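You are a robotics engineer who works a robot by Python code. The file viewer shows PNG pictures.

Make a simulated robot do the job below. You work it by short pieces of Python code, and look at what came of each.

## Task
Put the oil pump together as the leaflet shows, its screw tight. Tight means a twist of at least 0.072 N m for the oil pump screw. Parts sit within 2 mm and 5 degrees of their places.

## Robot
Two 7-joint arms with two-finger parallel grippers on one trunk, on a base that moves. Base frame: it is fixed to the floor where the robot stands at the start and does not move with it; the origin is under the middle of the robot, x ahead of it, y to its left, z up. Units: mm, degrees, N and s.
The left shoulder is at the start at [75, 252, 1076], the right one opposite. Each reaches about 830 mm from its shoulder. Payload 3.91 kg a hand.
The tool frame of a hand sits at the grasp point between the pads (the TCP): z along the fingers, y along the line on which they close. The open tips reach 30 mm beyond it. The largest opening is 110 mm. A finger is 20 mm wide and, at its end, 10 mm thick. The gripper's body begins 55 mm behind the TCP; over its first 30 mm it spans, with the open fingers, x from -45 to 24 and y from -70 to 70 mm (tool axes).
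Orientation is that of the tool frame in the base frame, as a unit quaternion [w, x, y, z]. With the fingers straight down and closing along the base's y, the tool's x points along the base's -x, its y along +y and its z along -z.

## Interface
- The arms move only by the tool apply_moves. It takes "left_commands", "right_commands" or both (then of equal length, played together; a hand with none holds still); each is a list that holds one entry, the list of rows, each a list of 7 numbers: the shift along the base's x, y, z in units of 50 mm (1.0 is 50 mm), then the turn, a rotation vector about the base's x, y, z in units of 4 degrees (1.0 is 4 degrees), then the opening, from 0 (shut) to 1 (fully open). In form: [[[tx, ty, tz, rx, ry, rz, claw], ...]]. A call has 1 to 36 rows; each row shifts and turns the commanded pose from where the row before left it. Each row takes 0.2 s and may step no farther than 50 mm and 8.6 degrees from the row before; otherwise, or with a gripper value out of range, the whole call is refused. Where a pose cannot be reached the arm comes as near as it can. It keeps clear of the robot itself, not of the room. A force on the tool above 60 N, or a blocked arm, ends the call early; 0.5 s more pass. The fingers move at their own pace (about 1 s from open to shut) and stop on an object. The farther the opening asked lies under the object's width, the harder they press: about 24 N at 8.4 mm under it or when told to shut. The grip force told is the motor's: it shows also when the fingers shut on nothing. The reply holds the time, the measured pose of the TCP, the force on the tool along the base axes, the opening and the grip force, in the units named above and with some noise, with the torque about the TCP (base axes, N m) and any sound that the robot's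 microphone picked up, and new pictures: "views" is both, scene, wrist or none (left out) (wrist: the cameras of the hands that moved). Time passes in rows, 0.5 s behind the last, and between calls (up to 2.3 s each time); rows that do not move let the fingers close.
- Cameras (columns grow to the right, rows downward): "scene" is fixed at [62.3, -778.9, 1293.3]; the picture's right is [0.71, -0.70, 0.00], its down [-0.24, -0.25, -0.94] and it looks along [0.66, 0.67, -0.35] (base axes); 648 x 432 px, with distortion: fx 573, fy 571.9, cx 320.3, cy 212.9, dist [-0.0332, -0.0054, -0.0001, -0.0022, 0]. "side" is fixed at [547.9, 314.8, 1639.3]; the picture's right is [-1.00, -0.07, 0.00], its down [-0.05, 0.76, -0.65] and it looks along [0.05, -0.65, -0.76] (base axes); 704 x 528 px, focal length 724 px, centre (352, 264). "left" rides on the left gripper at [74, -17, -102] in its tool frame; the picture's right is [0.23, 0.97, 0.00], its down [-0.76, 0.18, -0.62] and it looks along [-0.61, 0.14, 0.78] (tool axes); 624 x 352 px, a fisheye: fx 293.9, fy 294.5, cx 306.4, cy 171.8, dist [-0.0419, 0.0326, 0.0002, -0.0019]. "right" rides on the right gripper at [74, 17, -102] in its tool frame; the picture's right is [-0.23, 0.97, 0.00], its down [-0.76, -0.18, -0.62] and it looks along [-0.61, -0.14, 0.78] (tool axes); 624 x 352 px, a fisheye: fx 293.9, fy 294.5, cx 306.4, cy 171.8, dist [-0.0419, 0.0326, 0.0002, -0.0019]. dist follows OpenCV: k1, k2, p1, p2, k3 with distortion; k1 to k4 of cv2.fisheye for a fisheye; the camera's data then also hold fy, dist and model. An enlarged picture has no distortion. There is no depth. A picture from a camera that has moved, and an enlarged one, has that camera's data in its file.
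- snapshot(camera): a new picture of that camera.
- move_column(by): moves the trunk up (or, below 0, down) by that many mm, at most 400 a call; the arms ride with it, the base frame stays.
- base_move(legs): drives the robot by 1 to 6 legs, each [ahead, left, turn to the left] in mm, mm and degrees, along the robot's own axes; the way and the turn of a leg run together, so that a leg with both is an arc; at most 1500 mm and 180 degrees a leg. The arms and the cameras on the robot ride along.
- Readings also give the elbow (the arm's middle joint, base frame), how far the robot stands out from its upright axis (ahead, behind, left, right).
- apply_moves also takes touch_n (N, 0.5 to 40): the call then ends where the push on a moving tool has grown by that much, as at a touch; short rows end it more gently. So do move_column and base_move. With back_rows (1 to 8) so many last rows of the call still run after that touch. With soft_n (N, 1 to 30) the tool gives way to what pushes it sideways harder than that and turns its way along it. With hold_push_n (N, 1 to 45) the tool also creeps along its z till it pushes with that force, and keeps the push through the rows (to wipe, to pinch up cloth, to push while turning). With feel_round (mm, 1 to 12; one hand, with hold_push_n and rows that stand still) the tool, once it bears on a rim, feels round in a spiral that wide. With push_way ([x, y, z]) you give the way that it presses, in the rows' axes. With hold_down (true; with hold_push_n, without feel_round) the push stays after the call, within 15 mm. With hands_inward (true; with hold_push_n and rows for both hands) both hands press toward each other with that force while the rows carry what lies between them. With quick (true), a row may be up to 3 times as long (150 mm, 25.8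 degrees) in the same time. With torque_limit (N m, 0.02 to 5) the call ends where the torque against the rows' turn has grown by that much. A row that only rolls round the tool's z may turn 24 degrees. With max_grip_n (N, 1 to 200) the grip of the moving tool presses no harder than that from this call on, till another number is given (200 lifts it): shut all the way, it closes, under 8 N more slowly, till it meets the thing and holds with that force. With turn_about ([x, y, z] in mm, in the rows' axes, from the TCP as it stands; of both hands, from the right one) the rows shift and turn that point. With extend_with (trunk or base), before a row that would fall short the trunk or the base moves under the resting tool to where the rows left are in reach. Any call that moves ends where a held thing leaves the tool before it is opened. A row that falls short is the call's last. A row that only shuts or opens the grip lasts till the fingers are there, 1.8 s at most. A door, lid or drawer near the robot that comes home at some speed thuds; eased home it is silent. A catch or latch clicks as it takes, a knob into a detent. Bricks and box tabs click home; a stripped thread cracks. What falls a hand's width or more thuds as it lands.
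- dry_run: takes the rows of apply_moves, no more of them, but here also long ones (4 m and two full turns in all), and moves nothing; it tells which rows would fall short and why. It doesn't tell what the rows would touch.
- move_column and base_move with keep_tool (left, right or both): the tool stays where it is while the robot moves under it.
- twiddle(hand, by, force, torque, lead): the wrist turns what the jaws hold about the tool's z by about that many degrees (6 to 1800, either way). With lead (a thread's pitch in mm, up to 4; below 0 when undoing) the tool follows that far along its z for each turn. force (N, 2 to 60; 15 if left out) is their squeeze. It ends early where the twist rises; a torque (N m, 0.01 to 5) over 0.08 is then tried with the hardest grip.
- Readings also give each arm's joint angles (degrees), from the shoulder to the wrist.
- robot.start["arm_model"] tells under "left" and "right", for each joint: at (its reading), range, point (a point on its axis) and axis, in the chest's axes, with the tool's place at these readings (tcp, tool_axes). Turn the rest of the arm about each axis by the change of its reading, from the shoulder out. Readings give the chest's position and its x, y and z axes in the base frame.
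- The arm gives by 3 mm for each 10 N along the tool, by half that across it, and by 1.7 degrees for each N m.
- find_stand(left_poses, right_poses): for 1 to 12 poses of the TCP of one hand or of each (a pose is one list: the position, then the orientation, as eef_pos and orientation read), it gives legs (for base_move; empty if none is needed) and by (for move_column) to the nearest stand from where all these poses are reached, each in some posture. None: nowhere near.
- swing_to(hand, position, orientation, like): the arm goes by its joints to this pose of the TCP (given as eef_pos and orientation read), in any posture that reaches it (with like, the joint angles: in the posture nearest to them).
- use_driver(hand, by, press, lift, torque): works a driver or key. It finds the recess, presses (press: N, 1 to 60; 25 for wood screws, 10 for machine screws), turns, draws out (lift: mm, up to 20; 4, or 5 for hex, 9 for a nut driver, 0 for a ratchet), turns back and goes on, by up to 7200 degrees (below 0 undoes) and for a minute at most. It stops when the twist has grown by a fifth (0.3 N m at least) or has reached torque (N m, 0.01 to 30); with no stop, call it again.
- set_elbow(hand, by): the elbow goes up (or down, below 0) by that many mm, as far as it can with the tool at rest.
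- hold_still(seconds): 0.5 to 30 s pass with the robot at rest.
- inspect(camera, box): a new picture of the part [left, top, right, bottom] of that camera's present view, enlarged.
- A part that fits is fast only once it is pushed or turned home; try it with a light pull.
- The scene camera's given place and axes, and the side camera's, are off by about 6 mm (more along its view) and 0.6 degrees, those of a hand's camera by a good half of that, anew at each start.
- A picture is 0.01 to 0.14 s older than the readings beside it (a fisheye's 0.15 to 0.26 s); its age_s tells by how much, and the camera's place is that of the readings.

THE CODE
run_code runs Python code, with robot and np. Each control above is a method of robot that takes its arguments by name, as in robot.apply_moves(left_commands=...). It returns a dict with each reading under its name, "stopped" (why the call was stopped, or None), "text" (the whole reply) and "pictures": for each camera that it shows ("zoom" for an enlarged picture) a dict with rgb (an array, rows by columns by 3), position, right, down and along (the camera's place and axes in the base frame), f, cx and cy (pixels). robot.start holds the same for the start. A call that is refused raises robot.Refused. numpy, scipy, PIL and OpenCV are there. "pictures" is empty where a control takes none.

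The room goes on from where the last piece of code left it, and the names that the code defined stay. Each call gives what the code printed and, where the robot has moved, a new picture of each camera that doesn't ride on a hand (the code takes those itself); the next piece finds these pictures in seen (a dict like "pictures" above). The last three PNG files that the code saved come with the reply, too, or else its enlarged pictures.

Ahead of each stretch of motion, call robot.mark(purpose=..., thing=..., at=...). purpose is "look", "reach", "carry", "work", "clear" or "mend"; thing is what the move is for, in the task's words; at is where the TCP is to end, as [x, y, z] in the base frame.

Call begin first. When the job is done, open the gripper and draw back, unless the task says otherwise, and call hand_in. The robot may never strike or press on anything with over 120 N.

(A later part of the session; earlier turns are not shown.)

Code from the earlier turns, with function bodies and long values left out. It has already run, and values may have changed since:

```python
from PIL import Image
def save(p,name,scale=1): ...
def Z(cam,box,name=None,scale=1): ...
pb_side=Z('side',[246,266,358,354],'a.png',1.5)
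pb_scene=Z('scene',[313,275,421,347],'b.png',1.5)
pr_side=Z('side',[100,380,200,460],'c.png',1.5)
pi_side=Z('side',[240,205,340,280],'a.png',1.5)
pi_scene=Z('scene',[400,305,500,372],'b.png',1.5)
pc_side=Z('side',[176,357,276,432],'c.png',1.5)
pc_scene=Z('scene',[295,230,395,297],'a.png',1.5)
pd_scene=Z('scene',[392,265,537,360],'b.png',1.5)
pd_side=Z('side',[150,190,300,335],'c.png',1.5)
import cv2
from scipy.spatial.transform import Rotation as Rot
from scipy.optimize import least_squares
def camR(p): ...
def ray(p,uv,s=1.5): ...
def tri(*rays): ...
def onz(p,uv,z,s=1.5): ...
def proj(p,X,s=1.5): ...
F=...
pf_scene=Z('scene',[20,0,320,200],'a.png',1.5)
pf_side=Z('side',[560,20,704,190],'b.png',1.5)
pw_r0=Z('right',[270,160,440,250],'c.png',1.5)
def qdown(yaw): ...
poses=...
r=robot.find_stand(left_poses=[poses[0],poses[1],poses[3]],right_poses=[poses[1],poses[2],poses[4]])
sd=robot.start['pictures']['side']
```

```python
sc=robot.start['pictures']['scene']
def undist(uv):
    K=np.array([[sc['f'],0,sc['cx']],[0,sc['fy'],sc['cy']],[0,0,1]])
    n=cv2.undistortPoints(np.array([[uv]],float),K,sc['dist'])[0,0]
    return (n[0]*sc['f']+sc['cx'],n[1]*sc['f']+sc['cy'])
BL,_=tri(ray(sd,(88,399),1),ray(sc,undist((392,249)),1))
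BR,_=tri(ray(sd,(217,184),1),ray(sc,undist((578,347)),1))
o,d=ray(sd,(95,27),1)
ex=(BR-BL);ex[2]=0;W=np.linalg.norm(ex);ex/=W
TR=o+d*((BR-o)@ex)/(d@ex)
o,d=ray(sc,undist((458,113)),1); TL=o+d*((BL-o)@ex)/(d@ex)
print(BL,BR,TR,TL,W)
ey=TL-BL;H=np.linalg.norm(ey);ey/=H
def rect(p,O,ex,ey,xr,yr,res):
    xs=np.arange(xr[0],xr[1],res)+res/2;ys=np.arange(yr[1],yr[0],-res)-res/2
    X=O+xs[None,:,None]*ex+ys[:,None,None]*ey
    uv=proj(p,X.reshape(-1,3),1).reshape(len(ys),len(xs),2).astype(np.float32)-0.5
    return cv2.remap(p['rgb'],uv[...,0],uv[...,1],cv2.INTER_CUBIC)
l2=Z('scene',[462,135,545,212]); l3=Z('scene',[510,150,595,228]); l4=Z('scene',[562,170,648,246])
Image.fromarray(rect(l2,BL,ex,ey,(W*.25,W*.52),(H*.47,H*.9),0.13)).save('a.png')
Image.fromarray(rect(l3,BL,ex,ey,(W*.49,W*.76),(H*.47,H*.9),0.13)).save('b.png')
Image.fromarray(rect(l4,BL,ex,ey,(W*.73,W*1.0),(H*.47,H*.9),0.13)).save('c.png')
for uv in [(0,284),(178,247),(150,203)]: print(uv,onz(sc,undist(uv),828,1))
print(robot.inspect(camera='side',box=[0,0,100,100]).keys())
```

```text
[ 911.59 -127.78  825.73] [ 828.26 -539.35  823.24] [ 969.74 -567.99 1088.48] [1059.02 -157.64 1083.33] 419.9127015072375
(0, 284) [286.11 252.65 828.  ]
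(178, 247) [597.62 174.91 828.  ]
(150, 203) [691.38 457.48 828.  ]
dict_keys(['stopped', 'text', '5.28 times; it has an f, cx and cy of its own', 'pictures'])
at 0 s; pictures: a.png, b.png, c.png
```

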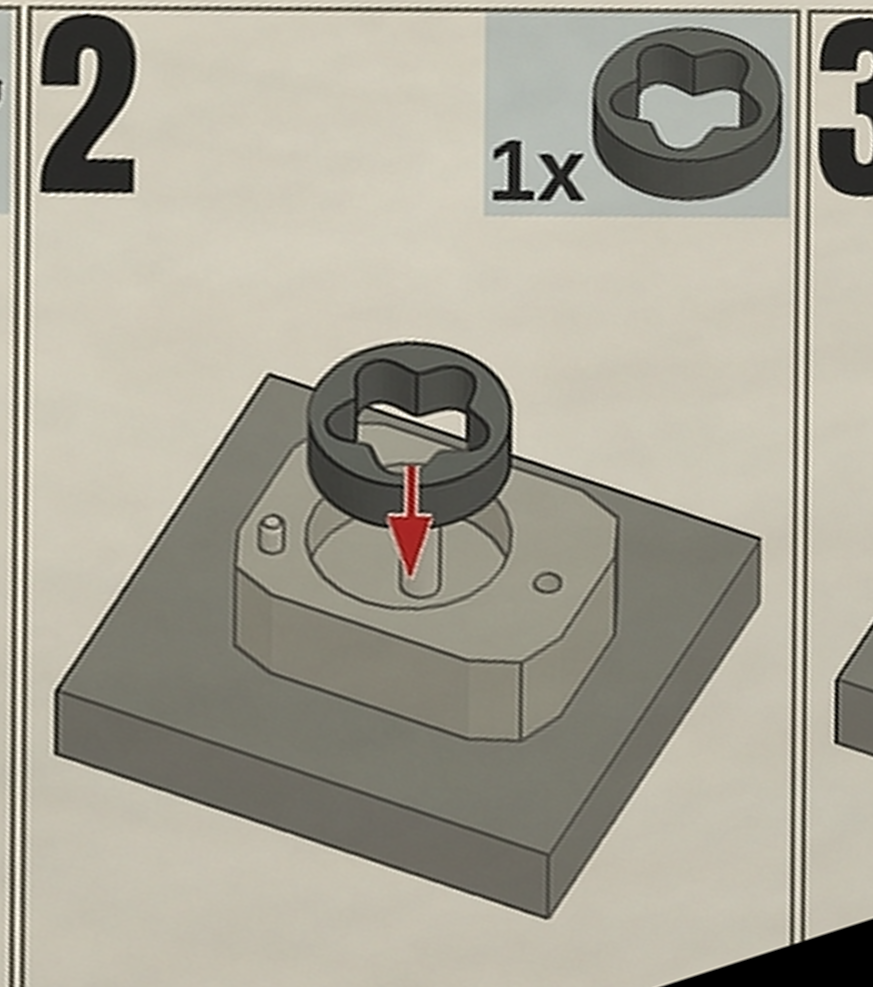

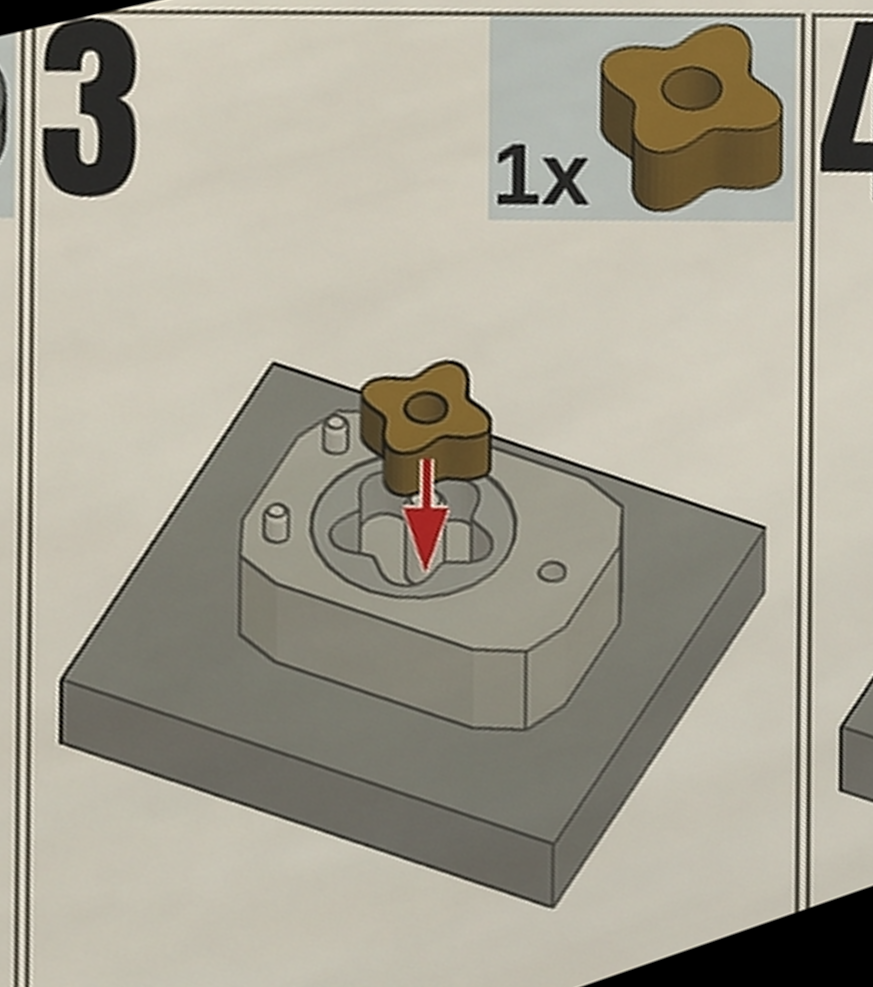

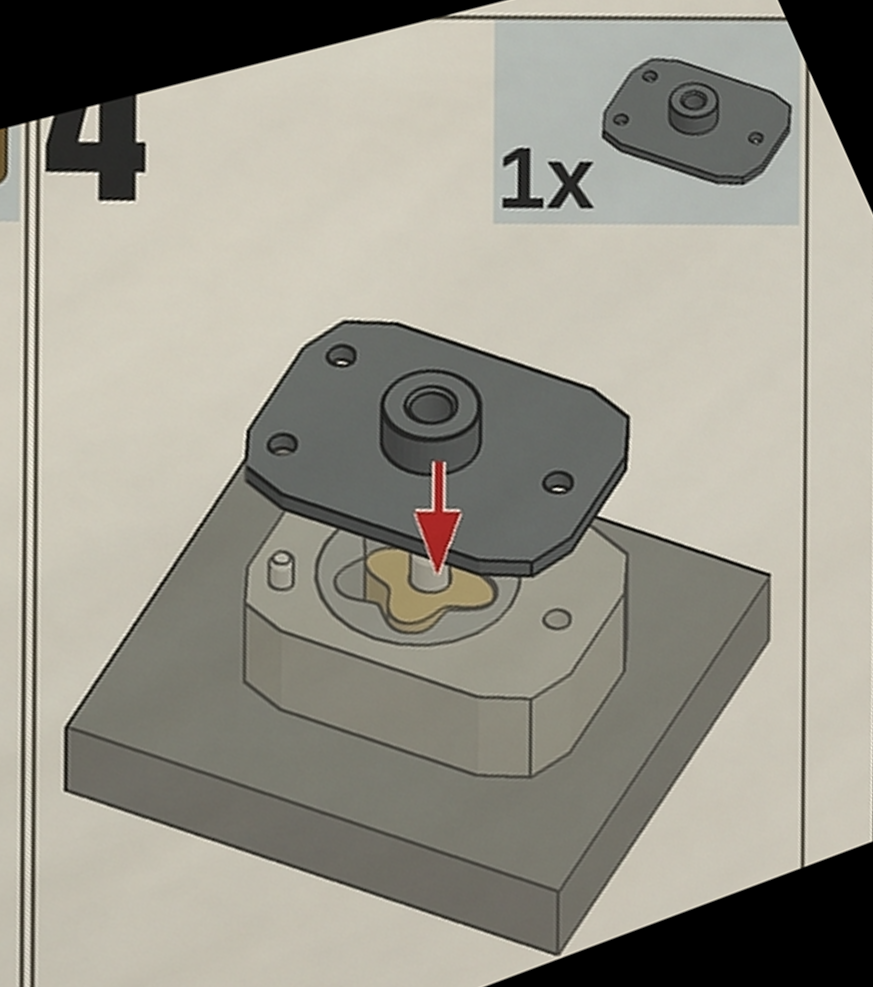

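```python
AM=robot.start['arm_model']
def fk(hand,q,chest=None):
    m=AM[hand]; R=np.eye(3); t=np.zeros(3); pts=[]
    for i in range(7):
        a=np.array(m['axis'][i]);a/=np.linalg.norm(a);p=np.array(m['point'][i])
        pts.append(R@p+t)
        Ri=Rot.from_rotvec(a*np.radians(q[i]-m['at'][i])).as_matrix()
        t=R@(p-Ri@p)+t; R=R@Ri
    P=R@np.array(m['tcp'])+t; T=R@np.array(m['tool_axes']).T; pts=np.array(pts)
    if chest is not None:
        c,C=chest; P=C@P+c;T=C@T;pts=pts@C.T+c
    return P,T,pts
def chest_of(r): return np.array(r['chest position']),np.array(r['chest axes']).T
ch0=chest_of(robot.start)
for h in('left','right'):
    P,T,pts=fk(h,AM[h]['at'],ch0);print(P,'\n',T,'\n',pts)
pl0=Z('left',[200,0,560,150],'a.png',1.5)
print({k:v for k,v in pl0.items() if k!='rgb'})
```

```text
[ 365.77    0.2  1171.01] 
 [[-1. -0.  0.]
 [-0.  1. -0.]
 [-0. -0. -1.]] 
 [[  74.88  182.6  1076.19]
 [  74.88  252.6  1076.19]
 [ 165.98  266.9  1114.57]
 [ 376.84  273.5  1217.79]
 [ 391.68  187.6  1272.1 ]
 [ 365.63    0.3  1360.95]
 [ 365.64    0.3  1306.02]]
[ 297.42 -312.7  1169.94] 
 [[-1. -0.  0.]
 [-0.  1.  0.]
 [-0.  0. -1.]] 
 [[  74.88 -181.4  1076.19]
 [  74.88 -251.4  1076.19]
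 [  64.59 -330.   1136.92]
 [  64.12 -504.1  1294.62]
 [ 145.33 -453.2  1331.77]
 [ 297.25 -312.7  1360.02]
 [ 297.28 -312.7  1304.95]]
{'position': array([ 291.7,  -17.2, 1274.6]), 'right': array([-0.23,  0.97,  0.  ]), 'down': array([0.76, 0.18, 0.62]), 'along': array([ 0.61,  0.14, -0.78]), 'f': 330.6, 'cx': 145.3, 'cy': 486.2, 'age_s': 0.209}
at 0 s; pictures: a.png
```

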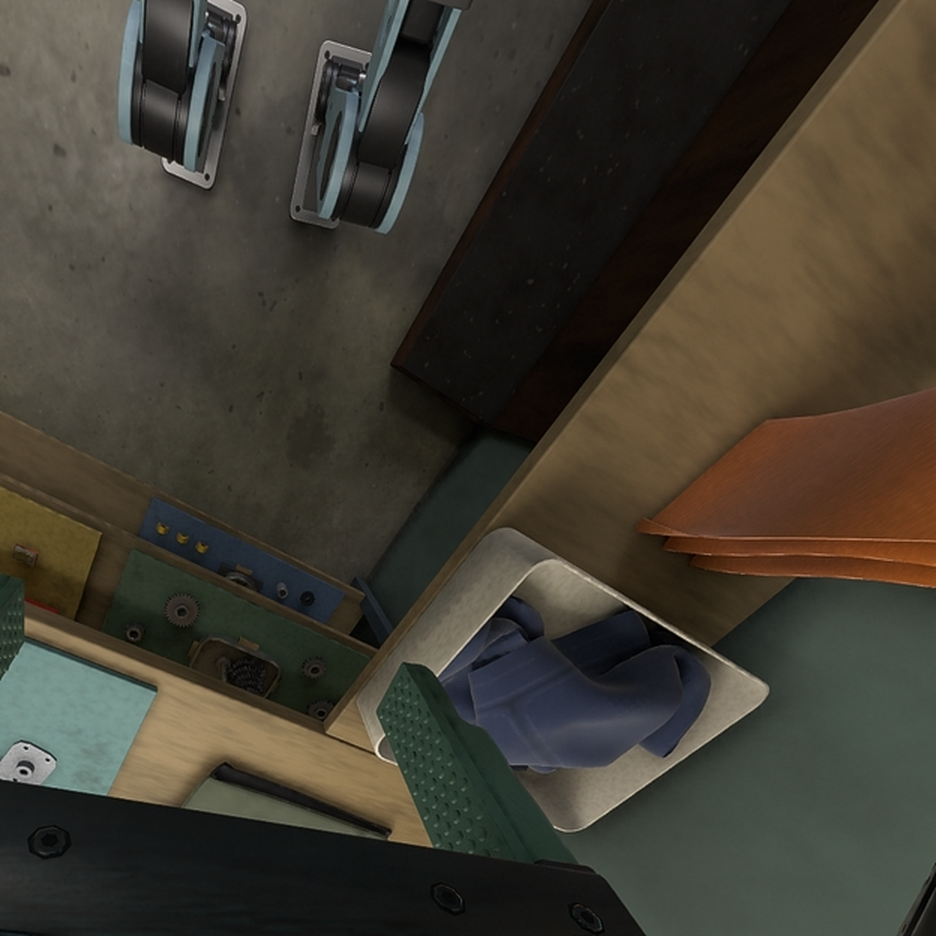

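```python
def Rz(a): return Rot.from_euler('z',a,degrees=True).as_matrix()
RD=np.diag([-1.,1,-1])
def ik(hand,P,T,chest,q0,ez=None):
    rg=np.array(AM[hand]['range'])
    def f(q):
        p,t,pts=fk(hand,q,chest)
        e=[*(p-P),*(Rot.from_matrix(t@T.T).as_rotvec()*200),*((q-q0)*0.003)]
        if ez is not None: e.append((pts[3][2]-ez)*0.05)
        return e
    s=least_squares(f,np.clip(q0,rg[:,0]+.5,rg[:,1]-.5),bounds=(rg[:,0],rg[:,1]))
    return s.x,np.linalg.norm(s.fun[:6])
def segd(a,b,c,d):
    s=np.linspace(0,1,60)[:,None]; A=a+(b-a)*s; t=np.linspace(0,1,200)[:,None];B=c+(d-c)*t
    return np.linalg.norm(A[:,None]-B[None],axis=2).min()
for st in [(110,-60,25),(125,-40,28)]:
    ch=(Rz(st[2])@ch0[0]+[st[0],st[1],0],Rz(st[2])@ch0[1]); print(st, fk('right',AM['right']['at'],ch)[2][[1,3,5]].ravel(), fk('left',AM['left']['at'],ch)[2][[3,5]].ravel())
    for ez in (None,1250):
        q=np.array(AM['right']['at'])
        for P,y in [((670,-160,1050),50),((829,-90,870),78),((656,-278,903),78),((715,-399,870),33),((656,-278,903),33),((735,-142,870),62),((656,-278,908),-12),((673,-413,873),78),((650,-306,908),33),((650,-306,908),123)]:
            q,e=ik('right',np.array(P,float),Rz(y)@RD,ch,q,ez); pts=fk('right',q,ch)[2]; tip=np.array(P)-[0,0,30.]
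            cl=[min(segd(pts[1],pts[3],c['position'],tip),segd(pts[3],pts[5],c['position'],tip)) for c in (sc,sd)]
            print(P,y,q.round(0),round(e,1),pts[3].round(0),np.round(cl))
```

```text
(110, -60, 25) [ 284.11 -256.2  1076.19  381.15 -489.77 1294.62  511.55 -217.78 1360.02] [ 335.95  347.13 1217.79  441.25   94.79 1360.95]
(670, -160, 1050) 50 [  6. 134.  32. 107. 127. -78.  10.] 0.0 [ 496. -411. 1284.] [ 93. 137.]
(829, -90, 870) 78 [-39. 147.  48.  66. 119. -70. -32.] 0.0 [ 608. -285. 1153.] [141. 116.]
(656, -278, 903) 78 [-23.  96.  55. 120.  93. -89. -18.] 0.0 [ 476. -529. 1097.] [ 54. 136.]
(715, -399, 870) 33 [-24.  88.  54. 101.  89. -88.   2.] 0.0 [ 445. -549. 1070.] [ 39. 149.]
(656, -278, 903) 33 [-23.  96.  56. 120.  93. -89.  27.] 0.0 [ 476. -529. 1097.] [ 54. 136.]
(735, -142, 870) 62 [-40. 126.  61.  98.  99. -76.   3.] 0.0 [ 581. -400. 1132.] [103. 116.]
(656, -278, 908) -12 [-32.  96.  65. 120.  93. -91.  72.] 0.0 [ 476. -529. 1092.] [ 48. 137.]
(673, -413, 873) 78 [-34.  80.  67. 109.  87. -92. -43.] 0.0 [ 406. -567. 1053.] [ 14. 150.]
(650, -306, 908) 33 [-33.  91.  68. 121.  92. -93.  23.] 0.0 [ 454. -544. 1079.] [ 35. 140.]
(650, -306, 908) 123 [-33.  91.  68. 121.  92. -93. -67.] 0.0 [ 454. -544. 1080.] [ 35. 140.]
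(670, -160, 1050) 50 [ -1. 128.  43. 107. 121. -85.  14.] 0.0 [ 514. -426. 1250.] [ 70. 137.]
(829, -90, 870) 78 [-39. 147.  47.  66. 119. -69. -32.] 0.5 [ 608. -285. 1154.] [141. 116.]
(656, -278, 903) 78 [ 16. 125.  -3. 120. 113. -57. -26.] 0.0 [ 473. -470. 1250.] [167. 136.]
(715, -399, 870) 33 [ 12. 127. -20. 101. 127. -48. -12.] 0.0 [ 480. -463. 1250.] [189. 149.]
(656, -278, 903) 33 [ 16. 125.  -3. 120. 113. -57.  19.] 0.0 [ 473. -470. 1250.] [167. 136.]
(735, -142, 870) 62 [-16. 147.  18.  98. 130. -49. -11.] 0.0 [ 564. -317. 1248.] [181. 116.]
(656, -278, 908) -12 [ 16. 125.  -2. 120. 113. -58.  64.] 0.0 [ 471. -472. 1250.] [164. 137.]
(673, -413, 873) 78 [ 26. 125. -30. 109. 119. -50. -53.] 0.0 [ 441. -495. 1250.] [186. 150.]
(650, -306, 908) 33 [ 23. 124. -11. 121. 113. -58.  15.] 0.0 [ 452. -487. 1250.] [167. 140.]
(650, -306, 908) 123 [ 23. 124. -11. 121. 113. -58. -75.] 0.0 [ 452. -487. 1250.] [167. 140.]
(125, -40, 28) [ 309.14 -226.82 1076.19  418.28 -454.99 1294.62  534.26 -176.55 1360.02] [ 329.33  378.4  1217.79  447.69  131.92 1360.95]
(670, -160, 1050) 50 [ 15. 125.  26. 113. 124. -82.  12.] 0.0 [ 506. -420. 1264.] [ 84. 137.]
(829, -90, 870) 78 [-31. 141.  36.  77. 122. -64. -30.] 0.0 [ 621. -284. 1181.] [160. 116.]
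(656, -278, 903) 78 [ 25. 135. -22. 125. 121. -45. -35.] 0.0 [ 472. -416. 1299.] [194. 136.]
(715, -399, 870) 33 [ 21. 129. -35. 104. 132. -44. -18.] 0.0 [ 488. -435. 1266.] [189. 149.]
(656, -278, 903) 33 [ 19. 145. -25. 125. 134. -36.  -1.] 0.0 [ 478. -366. 1329.] [194. 136.]
(735, -142, 870) 62 [ -8. 147.   5. 106. 134. -42. -14.] 0.0 [ 570. -291. 1275.] [198. 116.]
(656, -278, 908) -12 [ 19. 147. -26. 125. 138. -35.  41.] 0.0 [ 475. -356. 1336.] [194. 137.]
(673, -413, 873) 78 [ 37. 127. -45. 112. 120. -48. -57.] 0.0 [ 442. -472. 1259.] [186. 150.]
(650, -306, 908) 33 [ 21. 147. -31. 125. 140. -35. -10.] 0.0 [ 465. -364. 1338.] [193. 140.]
(650, -306, 908) 123 [ 32. 133. -28. 125. 119. -48. -83.] 0.0 [ 450. -439. 1293.] [193. 140.]
(670, -160, 1050) 50 [ 12. 123.  31. 113. 121. -85.  14.] 0.0 [ 514. -426. 1250.] [ 74. 137.]
(829, -90, 870) 78 [-26. 147.  24.  77. 134. -58. -35.] 0.1 [ 615. -258. 1207.] [181. 116.]
(656, -278, 903) 78 [ 32. 123. -20. 125. 110. -57. -27.] 0.0 [ 467. -465. 1250.] [176. 136.]
(715, -399, 870) 33 [ 26. 125. -34. 104. 124. -49. -13.] 0.0 [ 479. -457. 1250.] [189. 149.]
(656, -278, 903) 33 [ 32. 123. -20. 125. 110. -57.  18.] 0.0 [ 467. -465. 1250.] [176. 136.]
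(735, -142, 870) 62 [-10. 139.  13. 106. 123. -49.  -7.] 0.0 [ 577. -327. 1250.] [186. 116.]
(656, -278, 908) -12 [ 33. 123. -20. 125. 111. -58.  62.] 0.0 [ 464. -466. 1250.] [173. 137.]
(673, -413, 873) 78 [ 41. 125. -46. 112. 117. -50. -55.] 0.0 [ 437. -482. 1250.] [186. 150.]
(650, -306, 908) 33 [ 40. 123. -28. 125. 111. -58.  13.] 0.0 [ 444. -478. 1250.] [177. 140.]
(650, -306, 908) 123 [ 40. 123. -28. 125. 111. -58. -77.] 0.0 [ 444. -478. 1250.] [177. 140.]
at 0 s; pictures: none, as the robot has not moved
```

```python
nl=np.array([0.21,0.978,0])
for z in (0,100,200,400): print(z,onz(pl0,(392,365),z),onz(pl0,(596,0),z),onz(pl0,(392,365),z)@nl)
toe=onz(pl0,(338,227),10); knee=onz(pl0,(390,230),430); print(toe,knee)
for p in (toe,knee): print((Rz(26)@p+[125,-55,0])@nl)
```

```text
0 [258.82 345.61   0.  ] [-222.89  450.55    0.  ] 392.3562281651027
100 [261.4  317.14 100.  ] [-182.52  413.85  100.  ] 365.05975647476043
200 [263.98 288.68 200.  ] [-142.14  377.15  200.  ] 337.7632847844182
400 [269.14 231.75 400.  ] [-61.4  303.76 400.  ] 283.17034140373363
[ 95.46 159.61  10.  ] [148.83 163.05 430.  ]
157.01158939553028
192.66739316064633
at 0 s; pictures: none, as the robot has not moved
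```

```python
th=26; d=Rz(-th/2)@np.array([125,-52,0.])/np.sinc(np.radians(th)/2/np.pi)
end=Rz(th)@np.array(robot.start['right_eef_pos'])+[125,-52,0]
robot.mark(purpose='reach',thing='oil pump outer rotor',at=[float(x) for x in end])
r=robot.base_move(legs=[[float(d[0]),float(d[1]),th]]); print(r['text']); last=r
```

```text
time_s: 2.1
left_eef_pos: [454.2, 108.9, 1171.1]
left_orientation: [0.0, -0.224, 0.975, 0.0]
left_wrist_force: [-0.5, -0.2, -0.9]
left_ft_torque: [0.03, 0.0, -0.01]
left_width: 109.8
left_grasp_force: 0.1
left_joint angles: [144.2, 8.2, -63.8, 94.5, -62.5, 115.2, -82.1]
left_elbow: [347.0, 360.6, 1219.1]
right_eef_pos: [528.9, -203.1, 1169.8]
right_orientation: [0.0, -0.224, 0.975, 0.0]
right_wrist_force: [-0.1, 0.4, -0.3]
right_ft_torque: [-0.04, 0.01, 0.03]
right_width: 110.0
right_grasp_force: 0.1
right_joint angles: [41.0, 128.1, 29.8, 121.5, 143.5, -97.7, 42.7]
right_elbow: [403.9, -475.1, 1294.5]
trunk travel left (down, up): [-340.0, 174.0]
robot x, y, heading: [121.3, -47.7, 26.1]
stands out: [450.0, 308.0, 339.0, 586.0]
chest position: [175.7, -25.9, 1087.0]
chest axes: [[0.7682, 0.3723, -0.5209], [-0.4361, 0.8999, 0.0001], [0.4688, 0.2271, 0.8536]]
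at 2 s; pictures: scene, side
```

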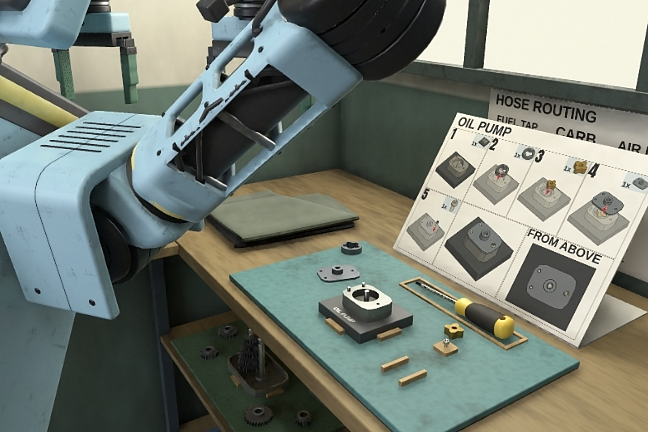

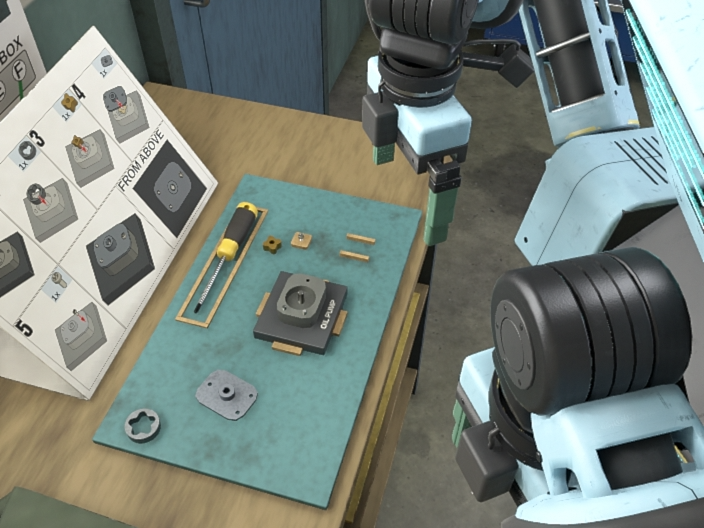

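```python
def Rq(q): return Rot.from_quat([q[1],q[2],q[3],q[0]]).as_matrix()
r1=last
for i in range(3):
    s=robot.snapshot(camera='right'); p=s['pictures']['right']
    print(s['text'],p['position'],np.round(p['along'],4).tolist(),Rq(r1['right_orientation']).T@(p['position']-r1['right_eef_pos']))
save(p,'a.png',1.5)
pf_side1=Z('side',[340,130,500,250],'b.png',1.5)
pw_r1=Z('right',[110,80,330,240],'c.png',1.5)
```

```text
taken [ 453.3 -219.9 1272. ] [0.6076, 0.1386, -0.782] [  75.35   17.88 -102.2 ]
taken [ 453.3 -219.9 1272. ] [0.6076, 0.1386, -0.782] [  75.35   17.88 -102.2 ]
taken [ 453.3 -219.9 1272. ] [0.6076, 0.1386, -0.782] [  75.35   17.88 -102.2 ]
at 2 s; pictures: a.png, b.png, c.png
```

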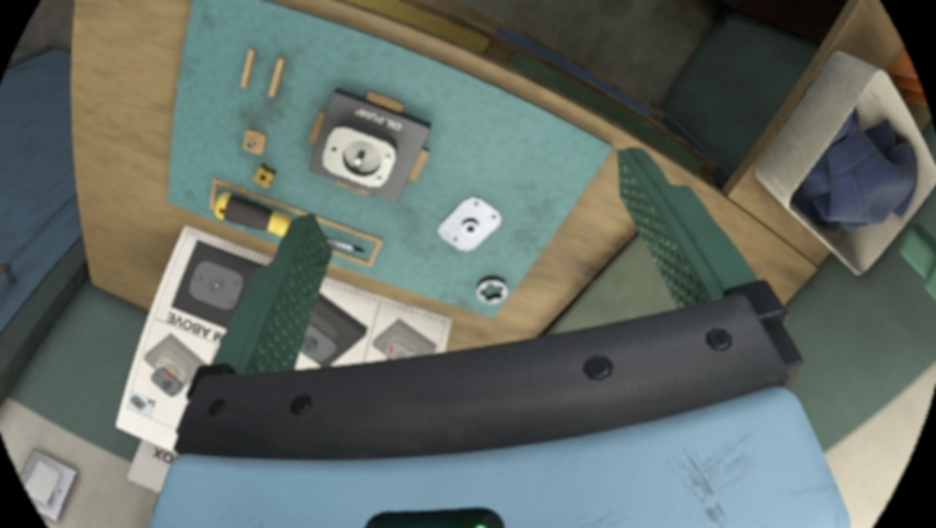

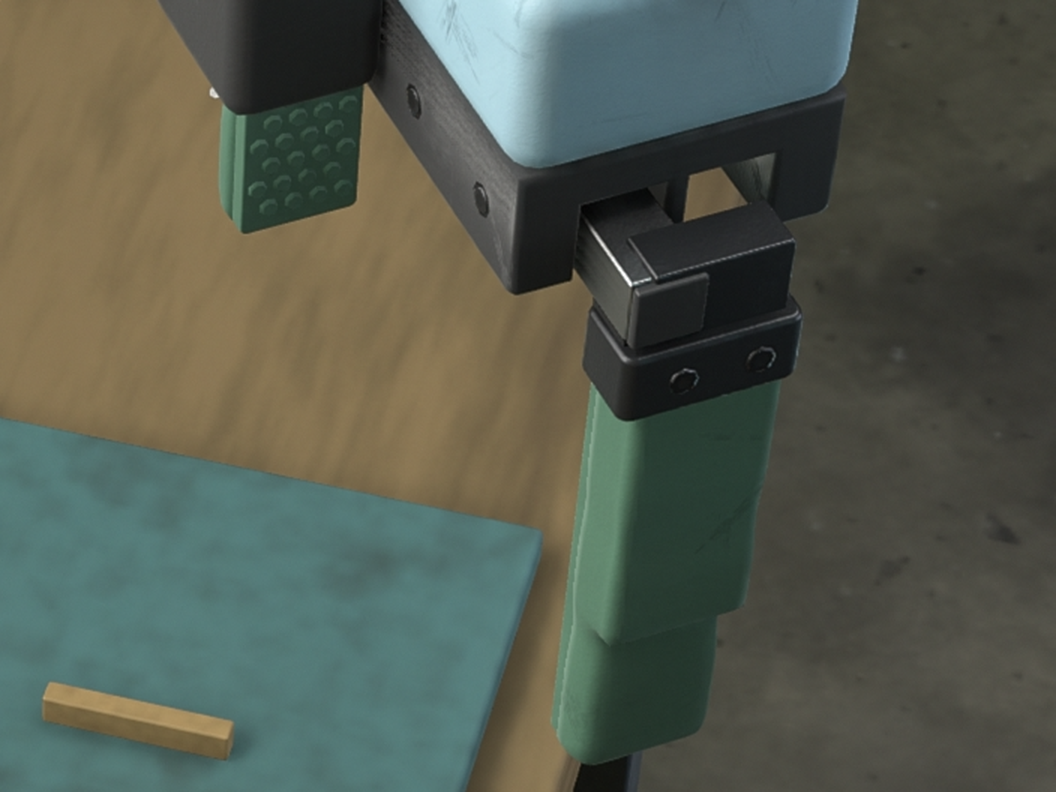

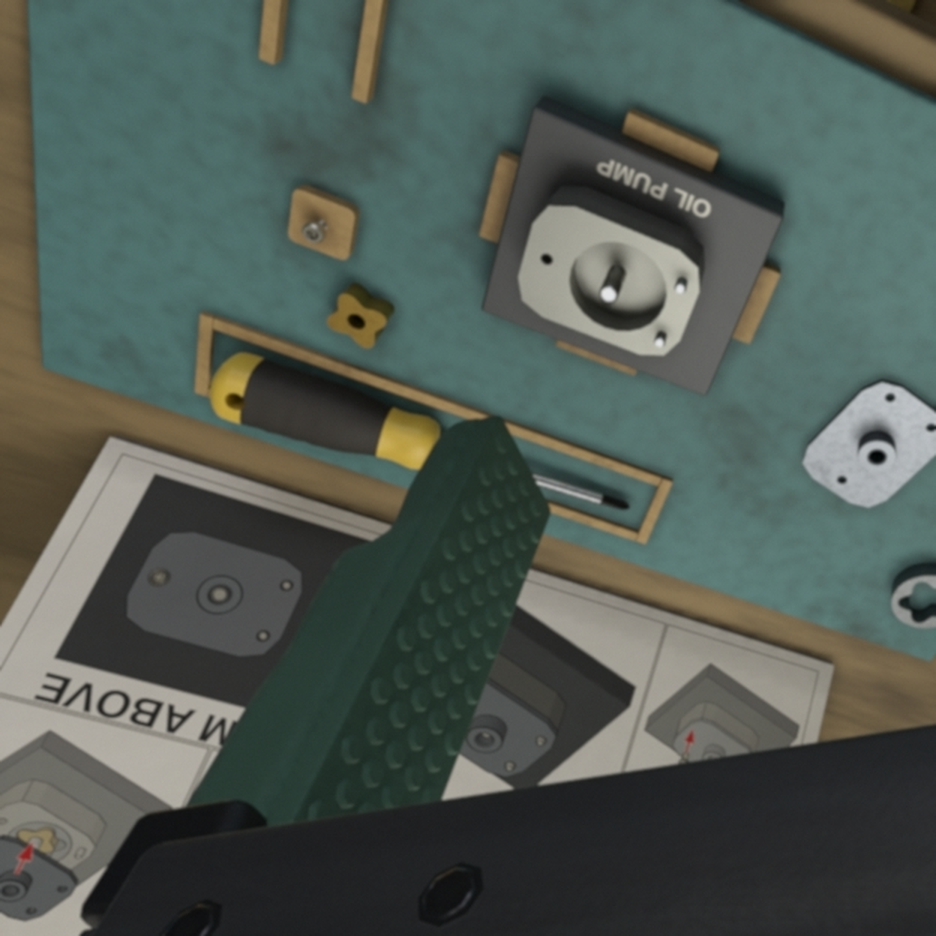

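```python
pw_r1b=Z('right',[150,50,300,170],'a.png',1.5)
pw_r1c=Z('right',[285,85,440,215],'b.png',1.5)
im=rect(pr_side,np.array([*onz(pr_side,(447,433),845.7)]),np.array([1.,0,0]),np.array([0,1.,0]),(-25,25),(-25,25),0.0625)
Image.fromarray(im).save('c.png')
```

```text
at 2 s; pictures: a.png, b.png, c.png
```

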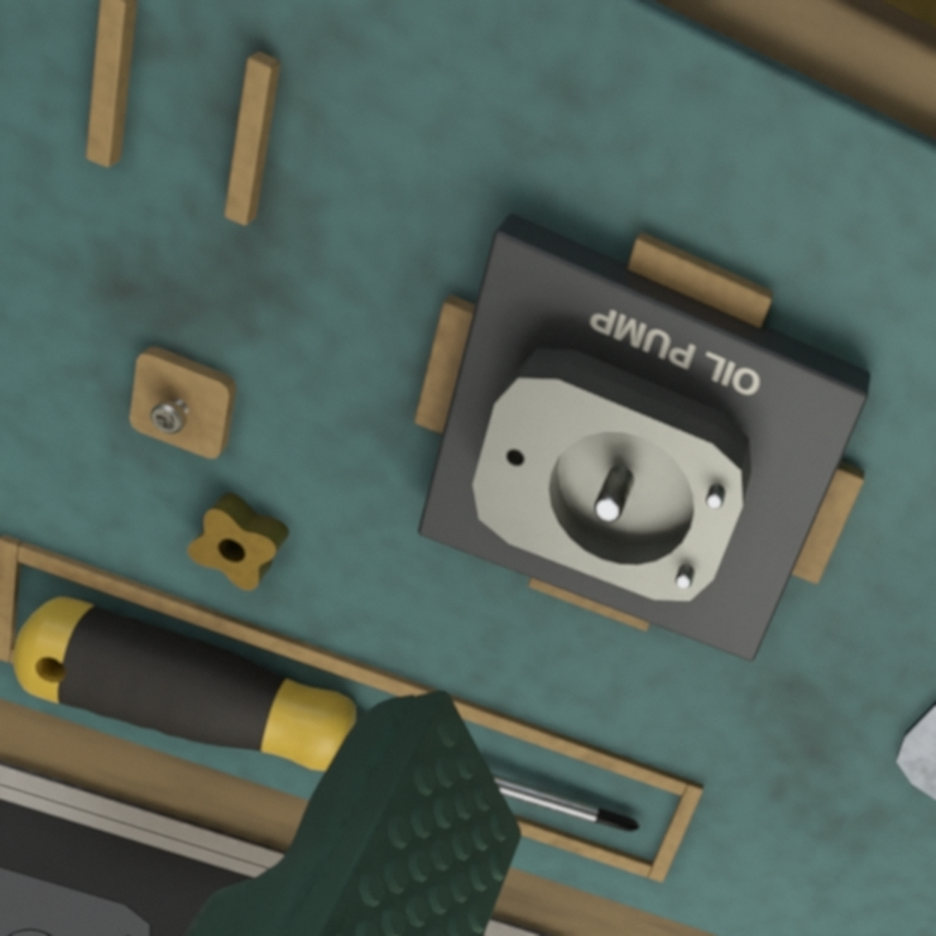

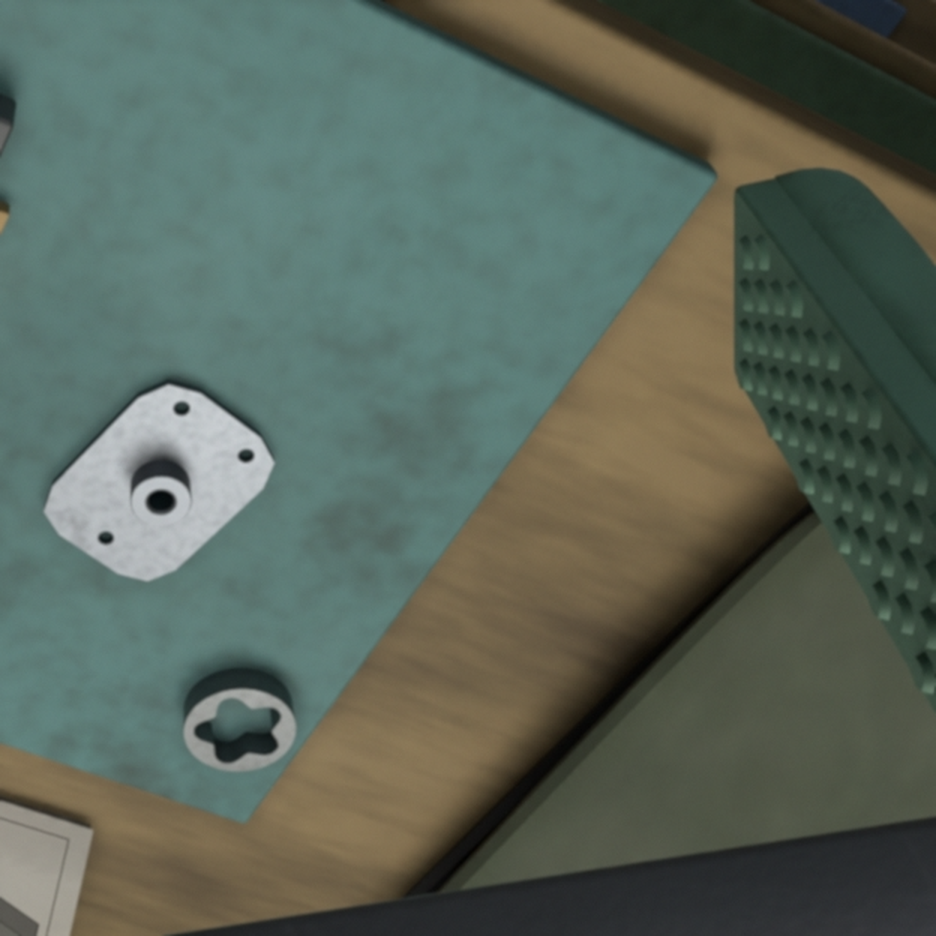

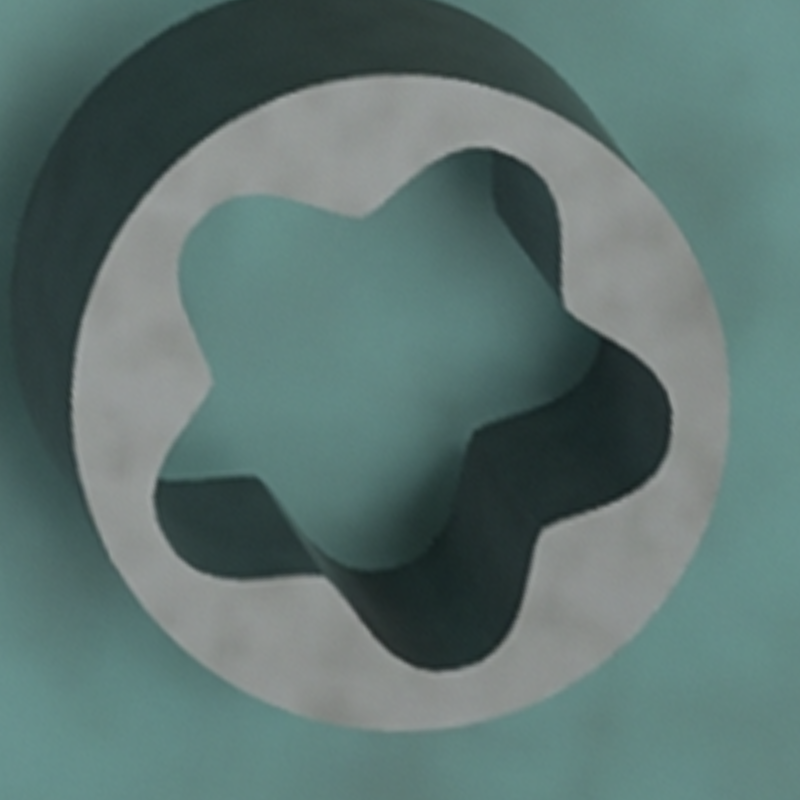

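```python
def ortho(M):
    U,S,Vt=np.linalg.svd(M); return U@Vt
_r=np.array([-0.2265,0.974,0]);_a=np.array([-0.6074,-0.1412,0.7817])
RHE=ortho(np.array([_r,np.cross(_a,_r),_a]).T); THE=np.array([74.3,17.3,-102.2])
def toolpose(p):
    R=camR(p)@RHE.T; return np.array(p['position'])-R@THE,R
def which(p):
    if np.allclose(p['position'],sc['position']): return 'scene'
    if np.allclose(p['position'],sd['position']): return 'side'
    return 'right'
CAL={k:np.zeros(6) for k in('scene','side','right')}
def cal(p,C=None):
    c=(C or CAL)[which(p)]; R=camR(p); R2=R@Rot.from_rotvec(np.radians(c[3:])).as_matrix()
    q=dict(p); q['position']=np.array(p['position'])+R@c[:3]; q['right'],q['down'],q['along']=R2.T; return q
OBS=[]  # (name,pic,uv,sigma)
for k,v in F.items():
    if k in('drv_neck','drv_tip','fr1','fr2','fr3'): continue
    for p,uv in v: OBS.append((k,p,uv,3 if k.startswith(('base','drv','outer','screw')) else 1))
def add(p,s=1,**kw):
    for k,uv in kw.items(): OBS.append((k,p,uv,s))
add(pw_r0,shaft_top=(489,507),hole=(413,492),inner=(219,578),screw=(165,523),cov_d1=(810,457),cov_d2=(871,468))
add(pw_r1b,shaft_top=(607,509),hole=(515,457),inner=(231,549),screw=(166,419),dowelA_top=(683,581),dowelB_top=(714,502),drv_hole=(48,669))
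add(pw_r1c,cov_d1=(181,408),cov_d2=(246,456),cov_h=(106,538),cov_boss=(160,501),outer=(240,729))
FOBS=[] # (P,R,width,sx,sy,pic,uv,sigma)
P0,R0=toolpose(pw_r0);P1,R1=toolpose(pw_r1b)
FOBS+=[(P0,R0,110,1,1,pf_scene,(276,548),3),(P0,R0,110,-1,1,pf_scene,(338,537),3),(P0,R0,110,-1,-1,pf_side,(609,399),3),(P0,R0,110,1,-1,pf_side,(694,402),3),
(P1,R1,110,-1,-1,pf_side1,(241,235),3),(P1,R1,110,1,-1,pf_side1,(358,205),3),
(P1,R1,110,1,-1,pw_r1b,(446,688),4),(P1,R1,110,-1,-1,pw_r1b,(523,830),4),(P1,R1,110,1,1,pw_r1c,(734,185),4),(P1,R1,110,-1,1,pw_r1c,(734,376),4)]
PTS={}
def BA(verbose=True):
    global CAL,PTS,FG
    names=sorted({o[0] for o in OBS})
    x0=[*CAL['scene'],*CAL['side'],*CAL['right'],10,0,30]
    for n in names: x0+=list(tri(*[ray(cal(o[1]),o[2]) for o in OBS if o[0]==n])[0])
    def f(x):
        C={'scene':x[:6],'side':x[6:12],'right':x[12:18]}; X=x[21:].reshape(-1,3); e=[]; cache={}
        def cp(p):
            if id(p) not in cache: cache[id(p)]=cal(p,C)
            return cache[id(p)]
        for n,p,uv,s in OBS: e+=list((proj(cp(p),X[names.index(n)])[0]-uv)/s)
        for P,R,w,sx,sy,p,uv,s in FOBS: e+=list((proj(cp(p),P+R@[sx*x[18],sy*(w/2+x[19]),x[20]])[0]-uv)/s)
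        sg=np.array([5,5,8,.5,.5,.5]); e+=list(x[:6]/sg)+list(x[6:12]/sg)+list(x[12:18]/sg/.6)+[(x[18]-10)/1,x[19]/1,(x[20]-30)/.5]
        return np.array(e)
    s=least_squares(f,x0); x=s.x
    CAL={'scene':x[:6],'side':x[6:12],'right':x[12:18]}; FG=x[18:21]; PTS=dict(zip(names,x[21:].reshape(-1,3)))
    sd_=np.sqrt(np.diag(np.linalg.inv(s.jac.T@s.jac)))
    if verbose:
        print(CAL,FG,'rms',np.sqrt(np.mean(s.fun**2)))
        for i,n in enumerate(names): print(n,PTS[n],sd_[21+3*i:24+3*i])
        res=s.fun[:2*(len(OBS)+len(FOBS))].reshape(-1,2)
        for o,e in zip(OBS+[('finger',o[5]) for o in FOBS],res):
            if np.abs(e).max()>1.8: print('res',o[0],which(o[1]),e)
BA()
print(P0,P1)
```

```text
{'scene': array([-1.43,  0.84,  1.82, -0.06,  0.43, -0.32]), 'side': array([ 0.53,  0.35, -0.05,  0.01,  0.08, -0.25]), 'right': array([-1.39, -2.76, -4.54,  0.2 , -0.3 , -0.03])} [ 9.9   0.95 29.98] rms 0.41776211148259795
base_c1 [ 597.   -322.26  848.31] [0.95 0.88 1.47]
base_c2 [ 693.89 -343.25  848.02] [1.17 0.96 1.62]
base_c3 [ 619.73 -215.86  847.99] [0.9  0.75 1.5 ]
cov_boss [ 735.99 -146.09  844.71] [1.07 0.64 1.64]
cov_d1 [ 705.91 -146.23  834.6 ] [1.   0.64 1.63]
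cov_d2 [ 718.69 -121.32  834.67] [1.03 0.63 1.67]
cov_h [ 761.35 -159.08  834.48] [1.17 0.68 1.71]
dowelA_top [ 675.62 -259.01  877.67] [0.92 0.69 1.41]
dowelB_top [ 648.26 -253.    877.66] [0.85 0.66 1.37]
drv_hole [ 759.91 -454.07  862.52] [1.41 1.24 1.77]
hole [ 650.43 -309.88  871.08] [0.92 0.76 1.4 ]
inner [ 715.87 -402.31  842.53] [1.23 1.01 1.64]
outer [830.6  -93.4  841.86] [1.39 0.74 1.9 ]
screw [ 673.45 -416.31  846.3 ] [1.15 1.04 1.59]
shaft_top [ 656.32 -281.95  879.69] [0.89 0.7  1.38]
[ 296.66 -313.38 1169.88] [ 527.63 -202.96 1169.76]
at 2 s; pictures: none, as the robot has not moved
```

```python
LOG=[]
def pose():
    p=robot.snapshot(camera='right')['pictures']['right']; return toolpose(p)
def yaw_of(R): return float(np.degrees(np.arctan2(-R[0,1],R[1,1])))
def bez(C,t):
    C=[np.array(c,float) for c in C]
    while len(C)>1: C=[a*(1-t)+b*t for a,b in zip(C[:-1],C[1:])]
    return C[0]
def ease(t): return t*t*(3-2*t)
def path(ctrl,R0,R1,w0,w1,n=None,v=30,rot_span=(0,1),w_span=(0,.7)):
    ts=np.linspace(0,1,400); pts=np.array([bez(ctrl,t) for t in ts]); L=np.r_[0,np.cumsum(np.linalg.norm(np.diff(pts,axis=0),axis=1))]
    rv=Rot.from_matrix(R1@R0.T).as_rotvec(degrees=True)
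    if n is None: n=int(min(36,max(3,np.ceil(1.5*L[-1]/v),np.ceil(1.5*np.linalg.norm(rv)/7/(rot_span[1]-rot_span[0])))))
    s=ease(np.linspace(0,1,n+1)); P=np.array([np.interp(s*L[-1],L,pts[:,k]) for k in range(3)]).T
    a=np.clip((s-rot_span[0])/(rot_span[1]-rot_span[0]),0,1); b=np.clip((s-w_span[0])/(w_span[1]-w_span[0]),0,1)
    return [[*map(float,(P[i+1]-P[i])/50),*map(float,rv*(a[i+1]-a[i])/4),float((w0+(w1-w0)*b[i+1])/110)] for i in range(n)]
def report(r):
    global last
    last=r; P,R=pose(); LOG.append((r,P,R))
    print('stopped:',r['stopped'],'| t',r.get('time_s'),'cam-pose',P,'yaw %.2f'%yaw_of(R),'tilt',np.degrees(R[:2,2]),'read',r['right_eef_pos'],'F',r['right_wrist_force'],'T',r['right_ft_torque'],'w',r['right_width'],'g',r['right_grasp_force'])
    print('   q',r['right_joint angles'],'elbow',r['right_elbow'],'chest',r['chest position'],{k:v for k,v in r.items() if k not in robot.start})
    return r
def go(rows,**kw): return report(robot.apply_moves(right_commands=[rows],**kw))
def mark(purpose,thing,at): robot.mark(purpose=purpose,thing=thing,at=[float(x) for x in at])
P,R=pose(); T=np.array([830.6,-93.4,892])
rows=path([P,P+[150,55,-40],T+[0,0,130],T],R,Rz(30)@RD,110,58,v=40)
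print(len(rows)); print(robot.dry_run(right_commands=[rows])['text'])
```

```text
18
every row is in reach
at 2 s; pictures: scene, side
```

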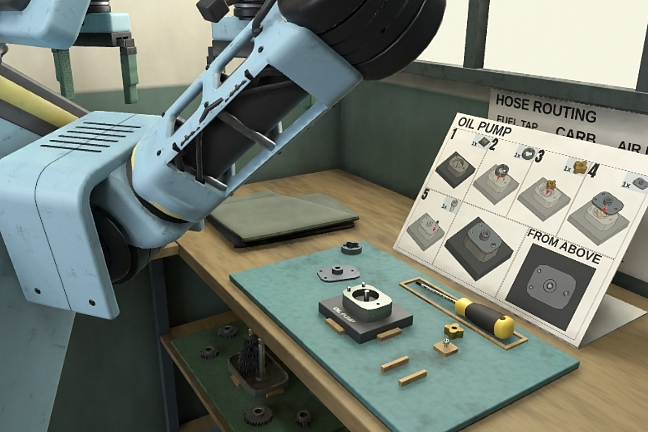

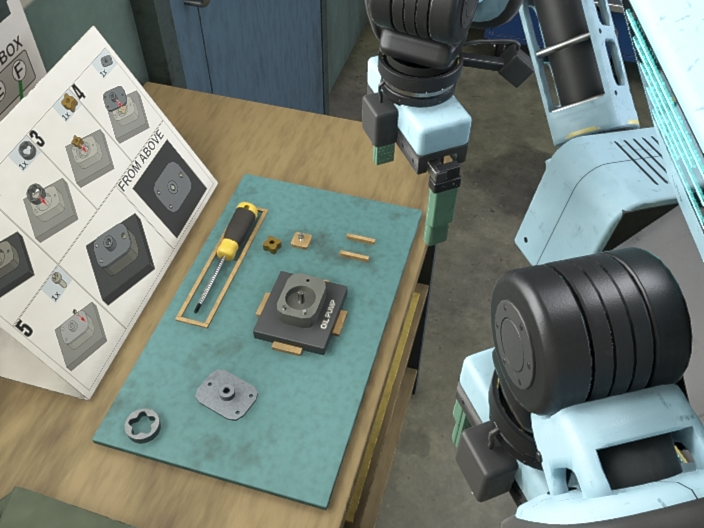

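```python
mark('reach','oil pump outer rotor',[830.6,-93.4,867])
r=go(rows)
def box_at(cam,X,half):
    p=robot.snapshot(camera=cam)['pictures'][cam]; q=cal(p); c=(np.array(X)-q['position'])@camR(q)
    K=np.array([[p['f'],0,p['cx']],[0,p.get('fy',p['f']),p['cy']],[0,0,1]])
    if p.get('model')=='fisheye': uv=cv2.fisheye.projectPoints(c.reshape(1,1,3),np.zeros(3),np.zeros(3),K,np.array(p['dist']))[0].ravel()
    else: uv=cv2.projectPoints(c.reshape(1,1,3),np.zeros(3),np.zeros(3),K,np.array(p.get('dist',np.zeros(5))))[0].ravel()
    h,w=p['rgb'].shape[:2]; hy=half*(1 if cam=='right' else h/w)
    return [float(max(0,uv[0]-half)),float(max(0,uv[1]-hy)),float(min(w,uv[0]+half)),float(min(h,uv[1]+hy))]
def ZA(cam,X,half,name=None): return Z(cam,box_at(cam,X,half),name,1.5)
def look(X,hs=50,hr=80):
    return ZA('scene',X,hs,'a.png'),ZA('side',X,hs,'b.png'),ZA('right',X,hr,'c.png')
v2=look([830.6,-93.4,852],hr=95)
```

```text
stopped: None | t 6.1 cam-pose [830.65 -93.13 892.27] yaw 29.84 tilt [-0.   -0.33] read [832.7, -93.6, 892.4] F [0.5, -1.1, -0.4] T [0.05, 0.0, -0.01] w 57.6 g 0.2
   q [-36.2, 141.4, 50.2, 72.5, 115.1, -72.6, 19.9] elbow [619.6, -301.2, 1163.6] chest [175.5, -26.1, 1086.6] {"right joints allow a turn about the tool's z of": [150.0, -190.0]}
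at 6 s; pictures: scene, side, a.png, b.png, c.png
```

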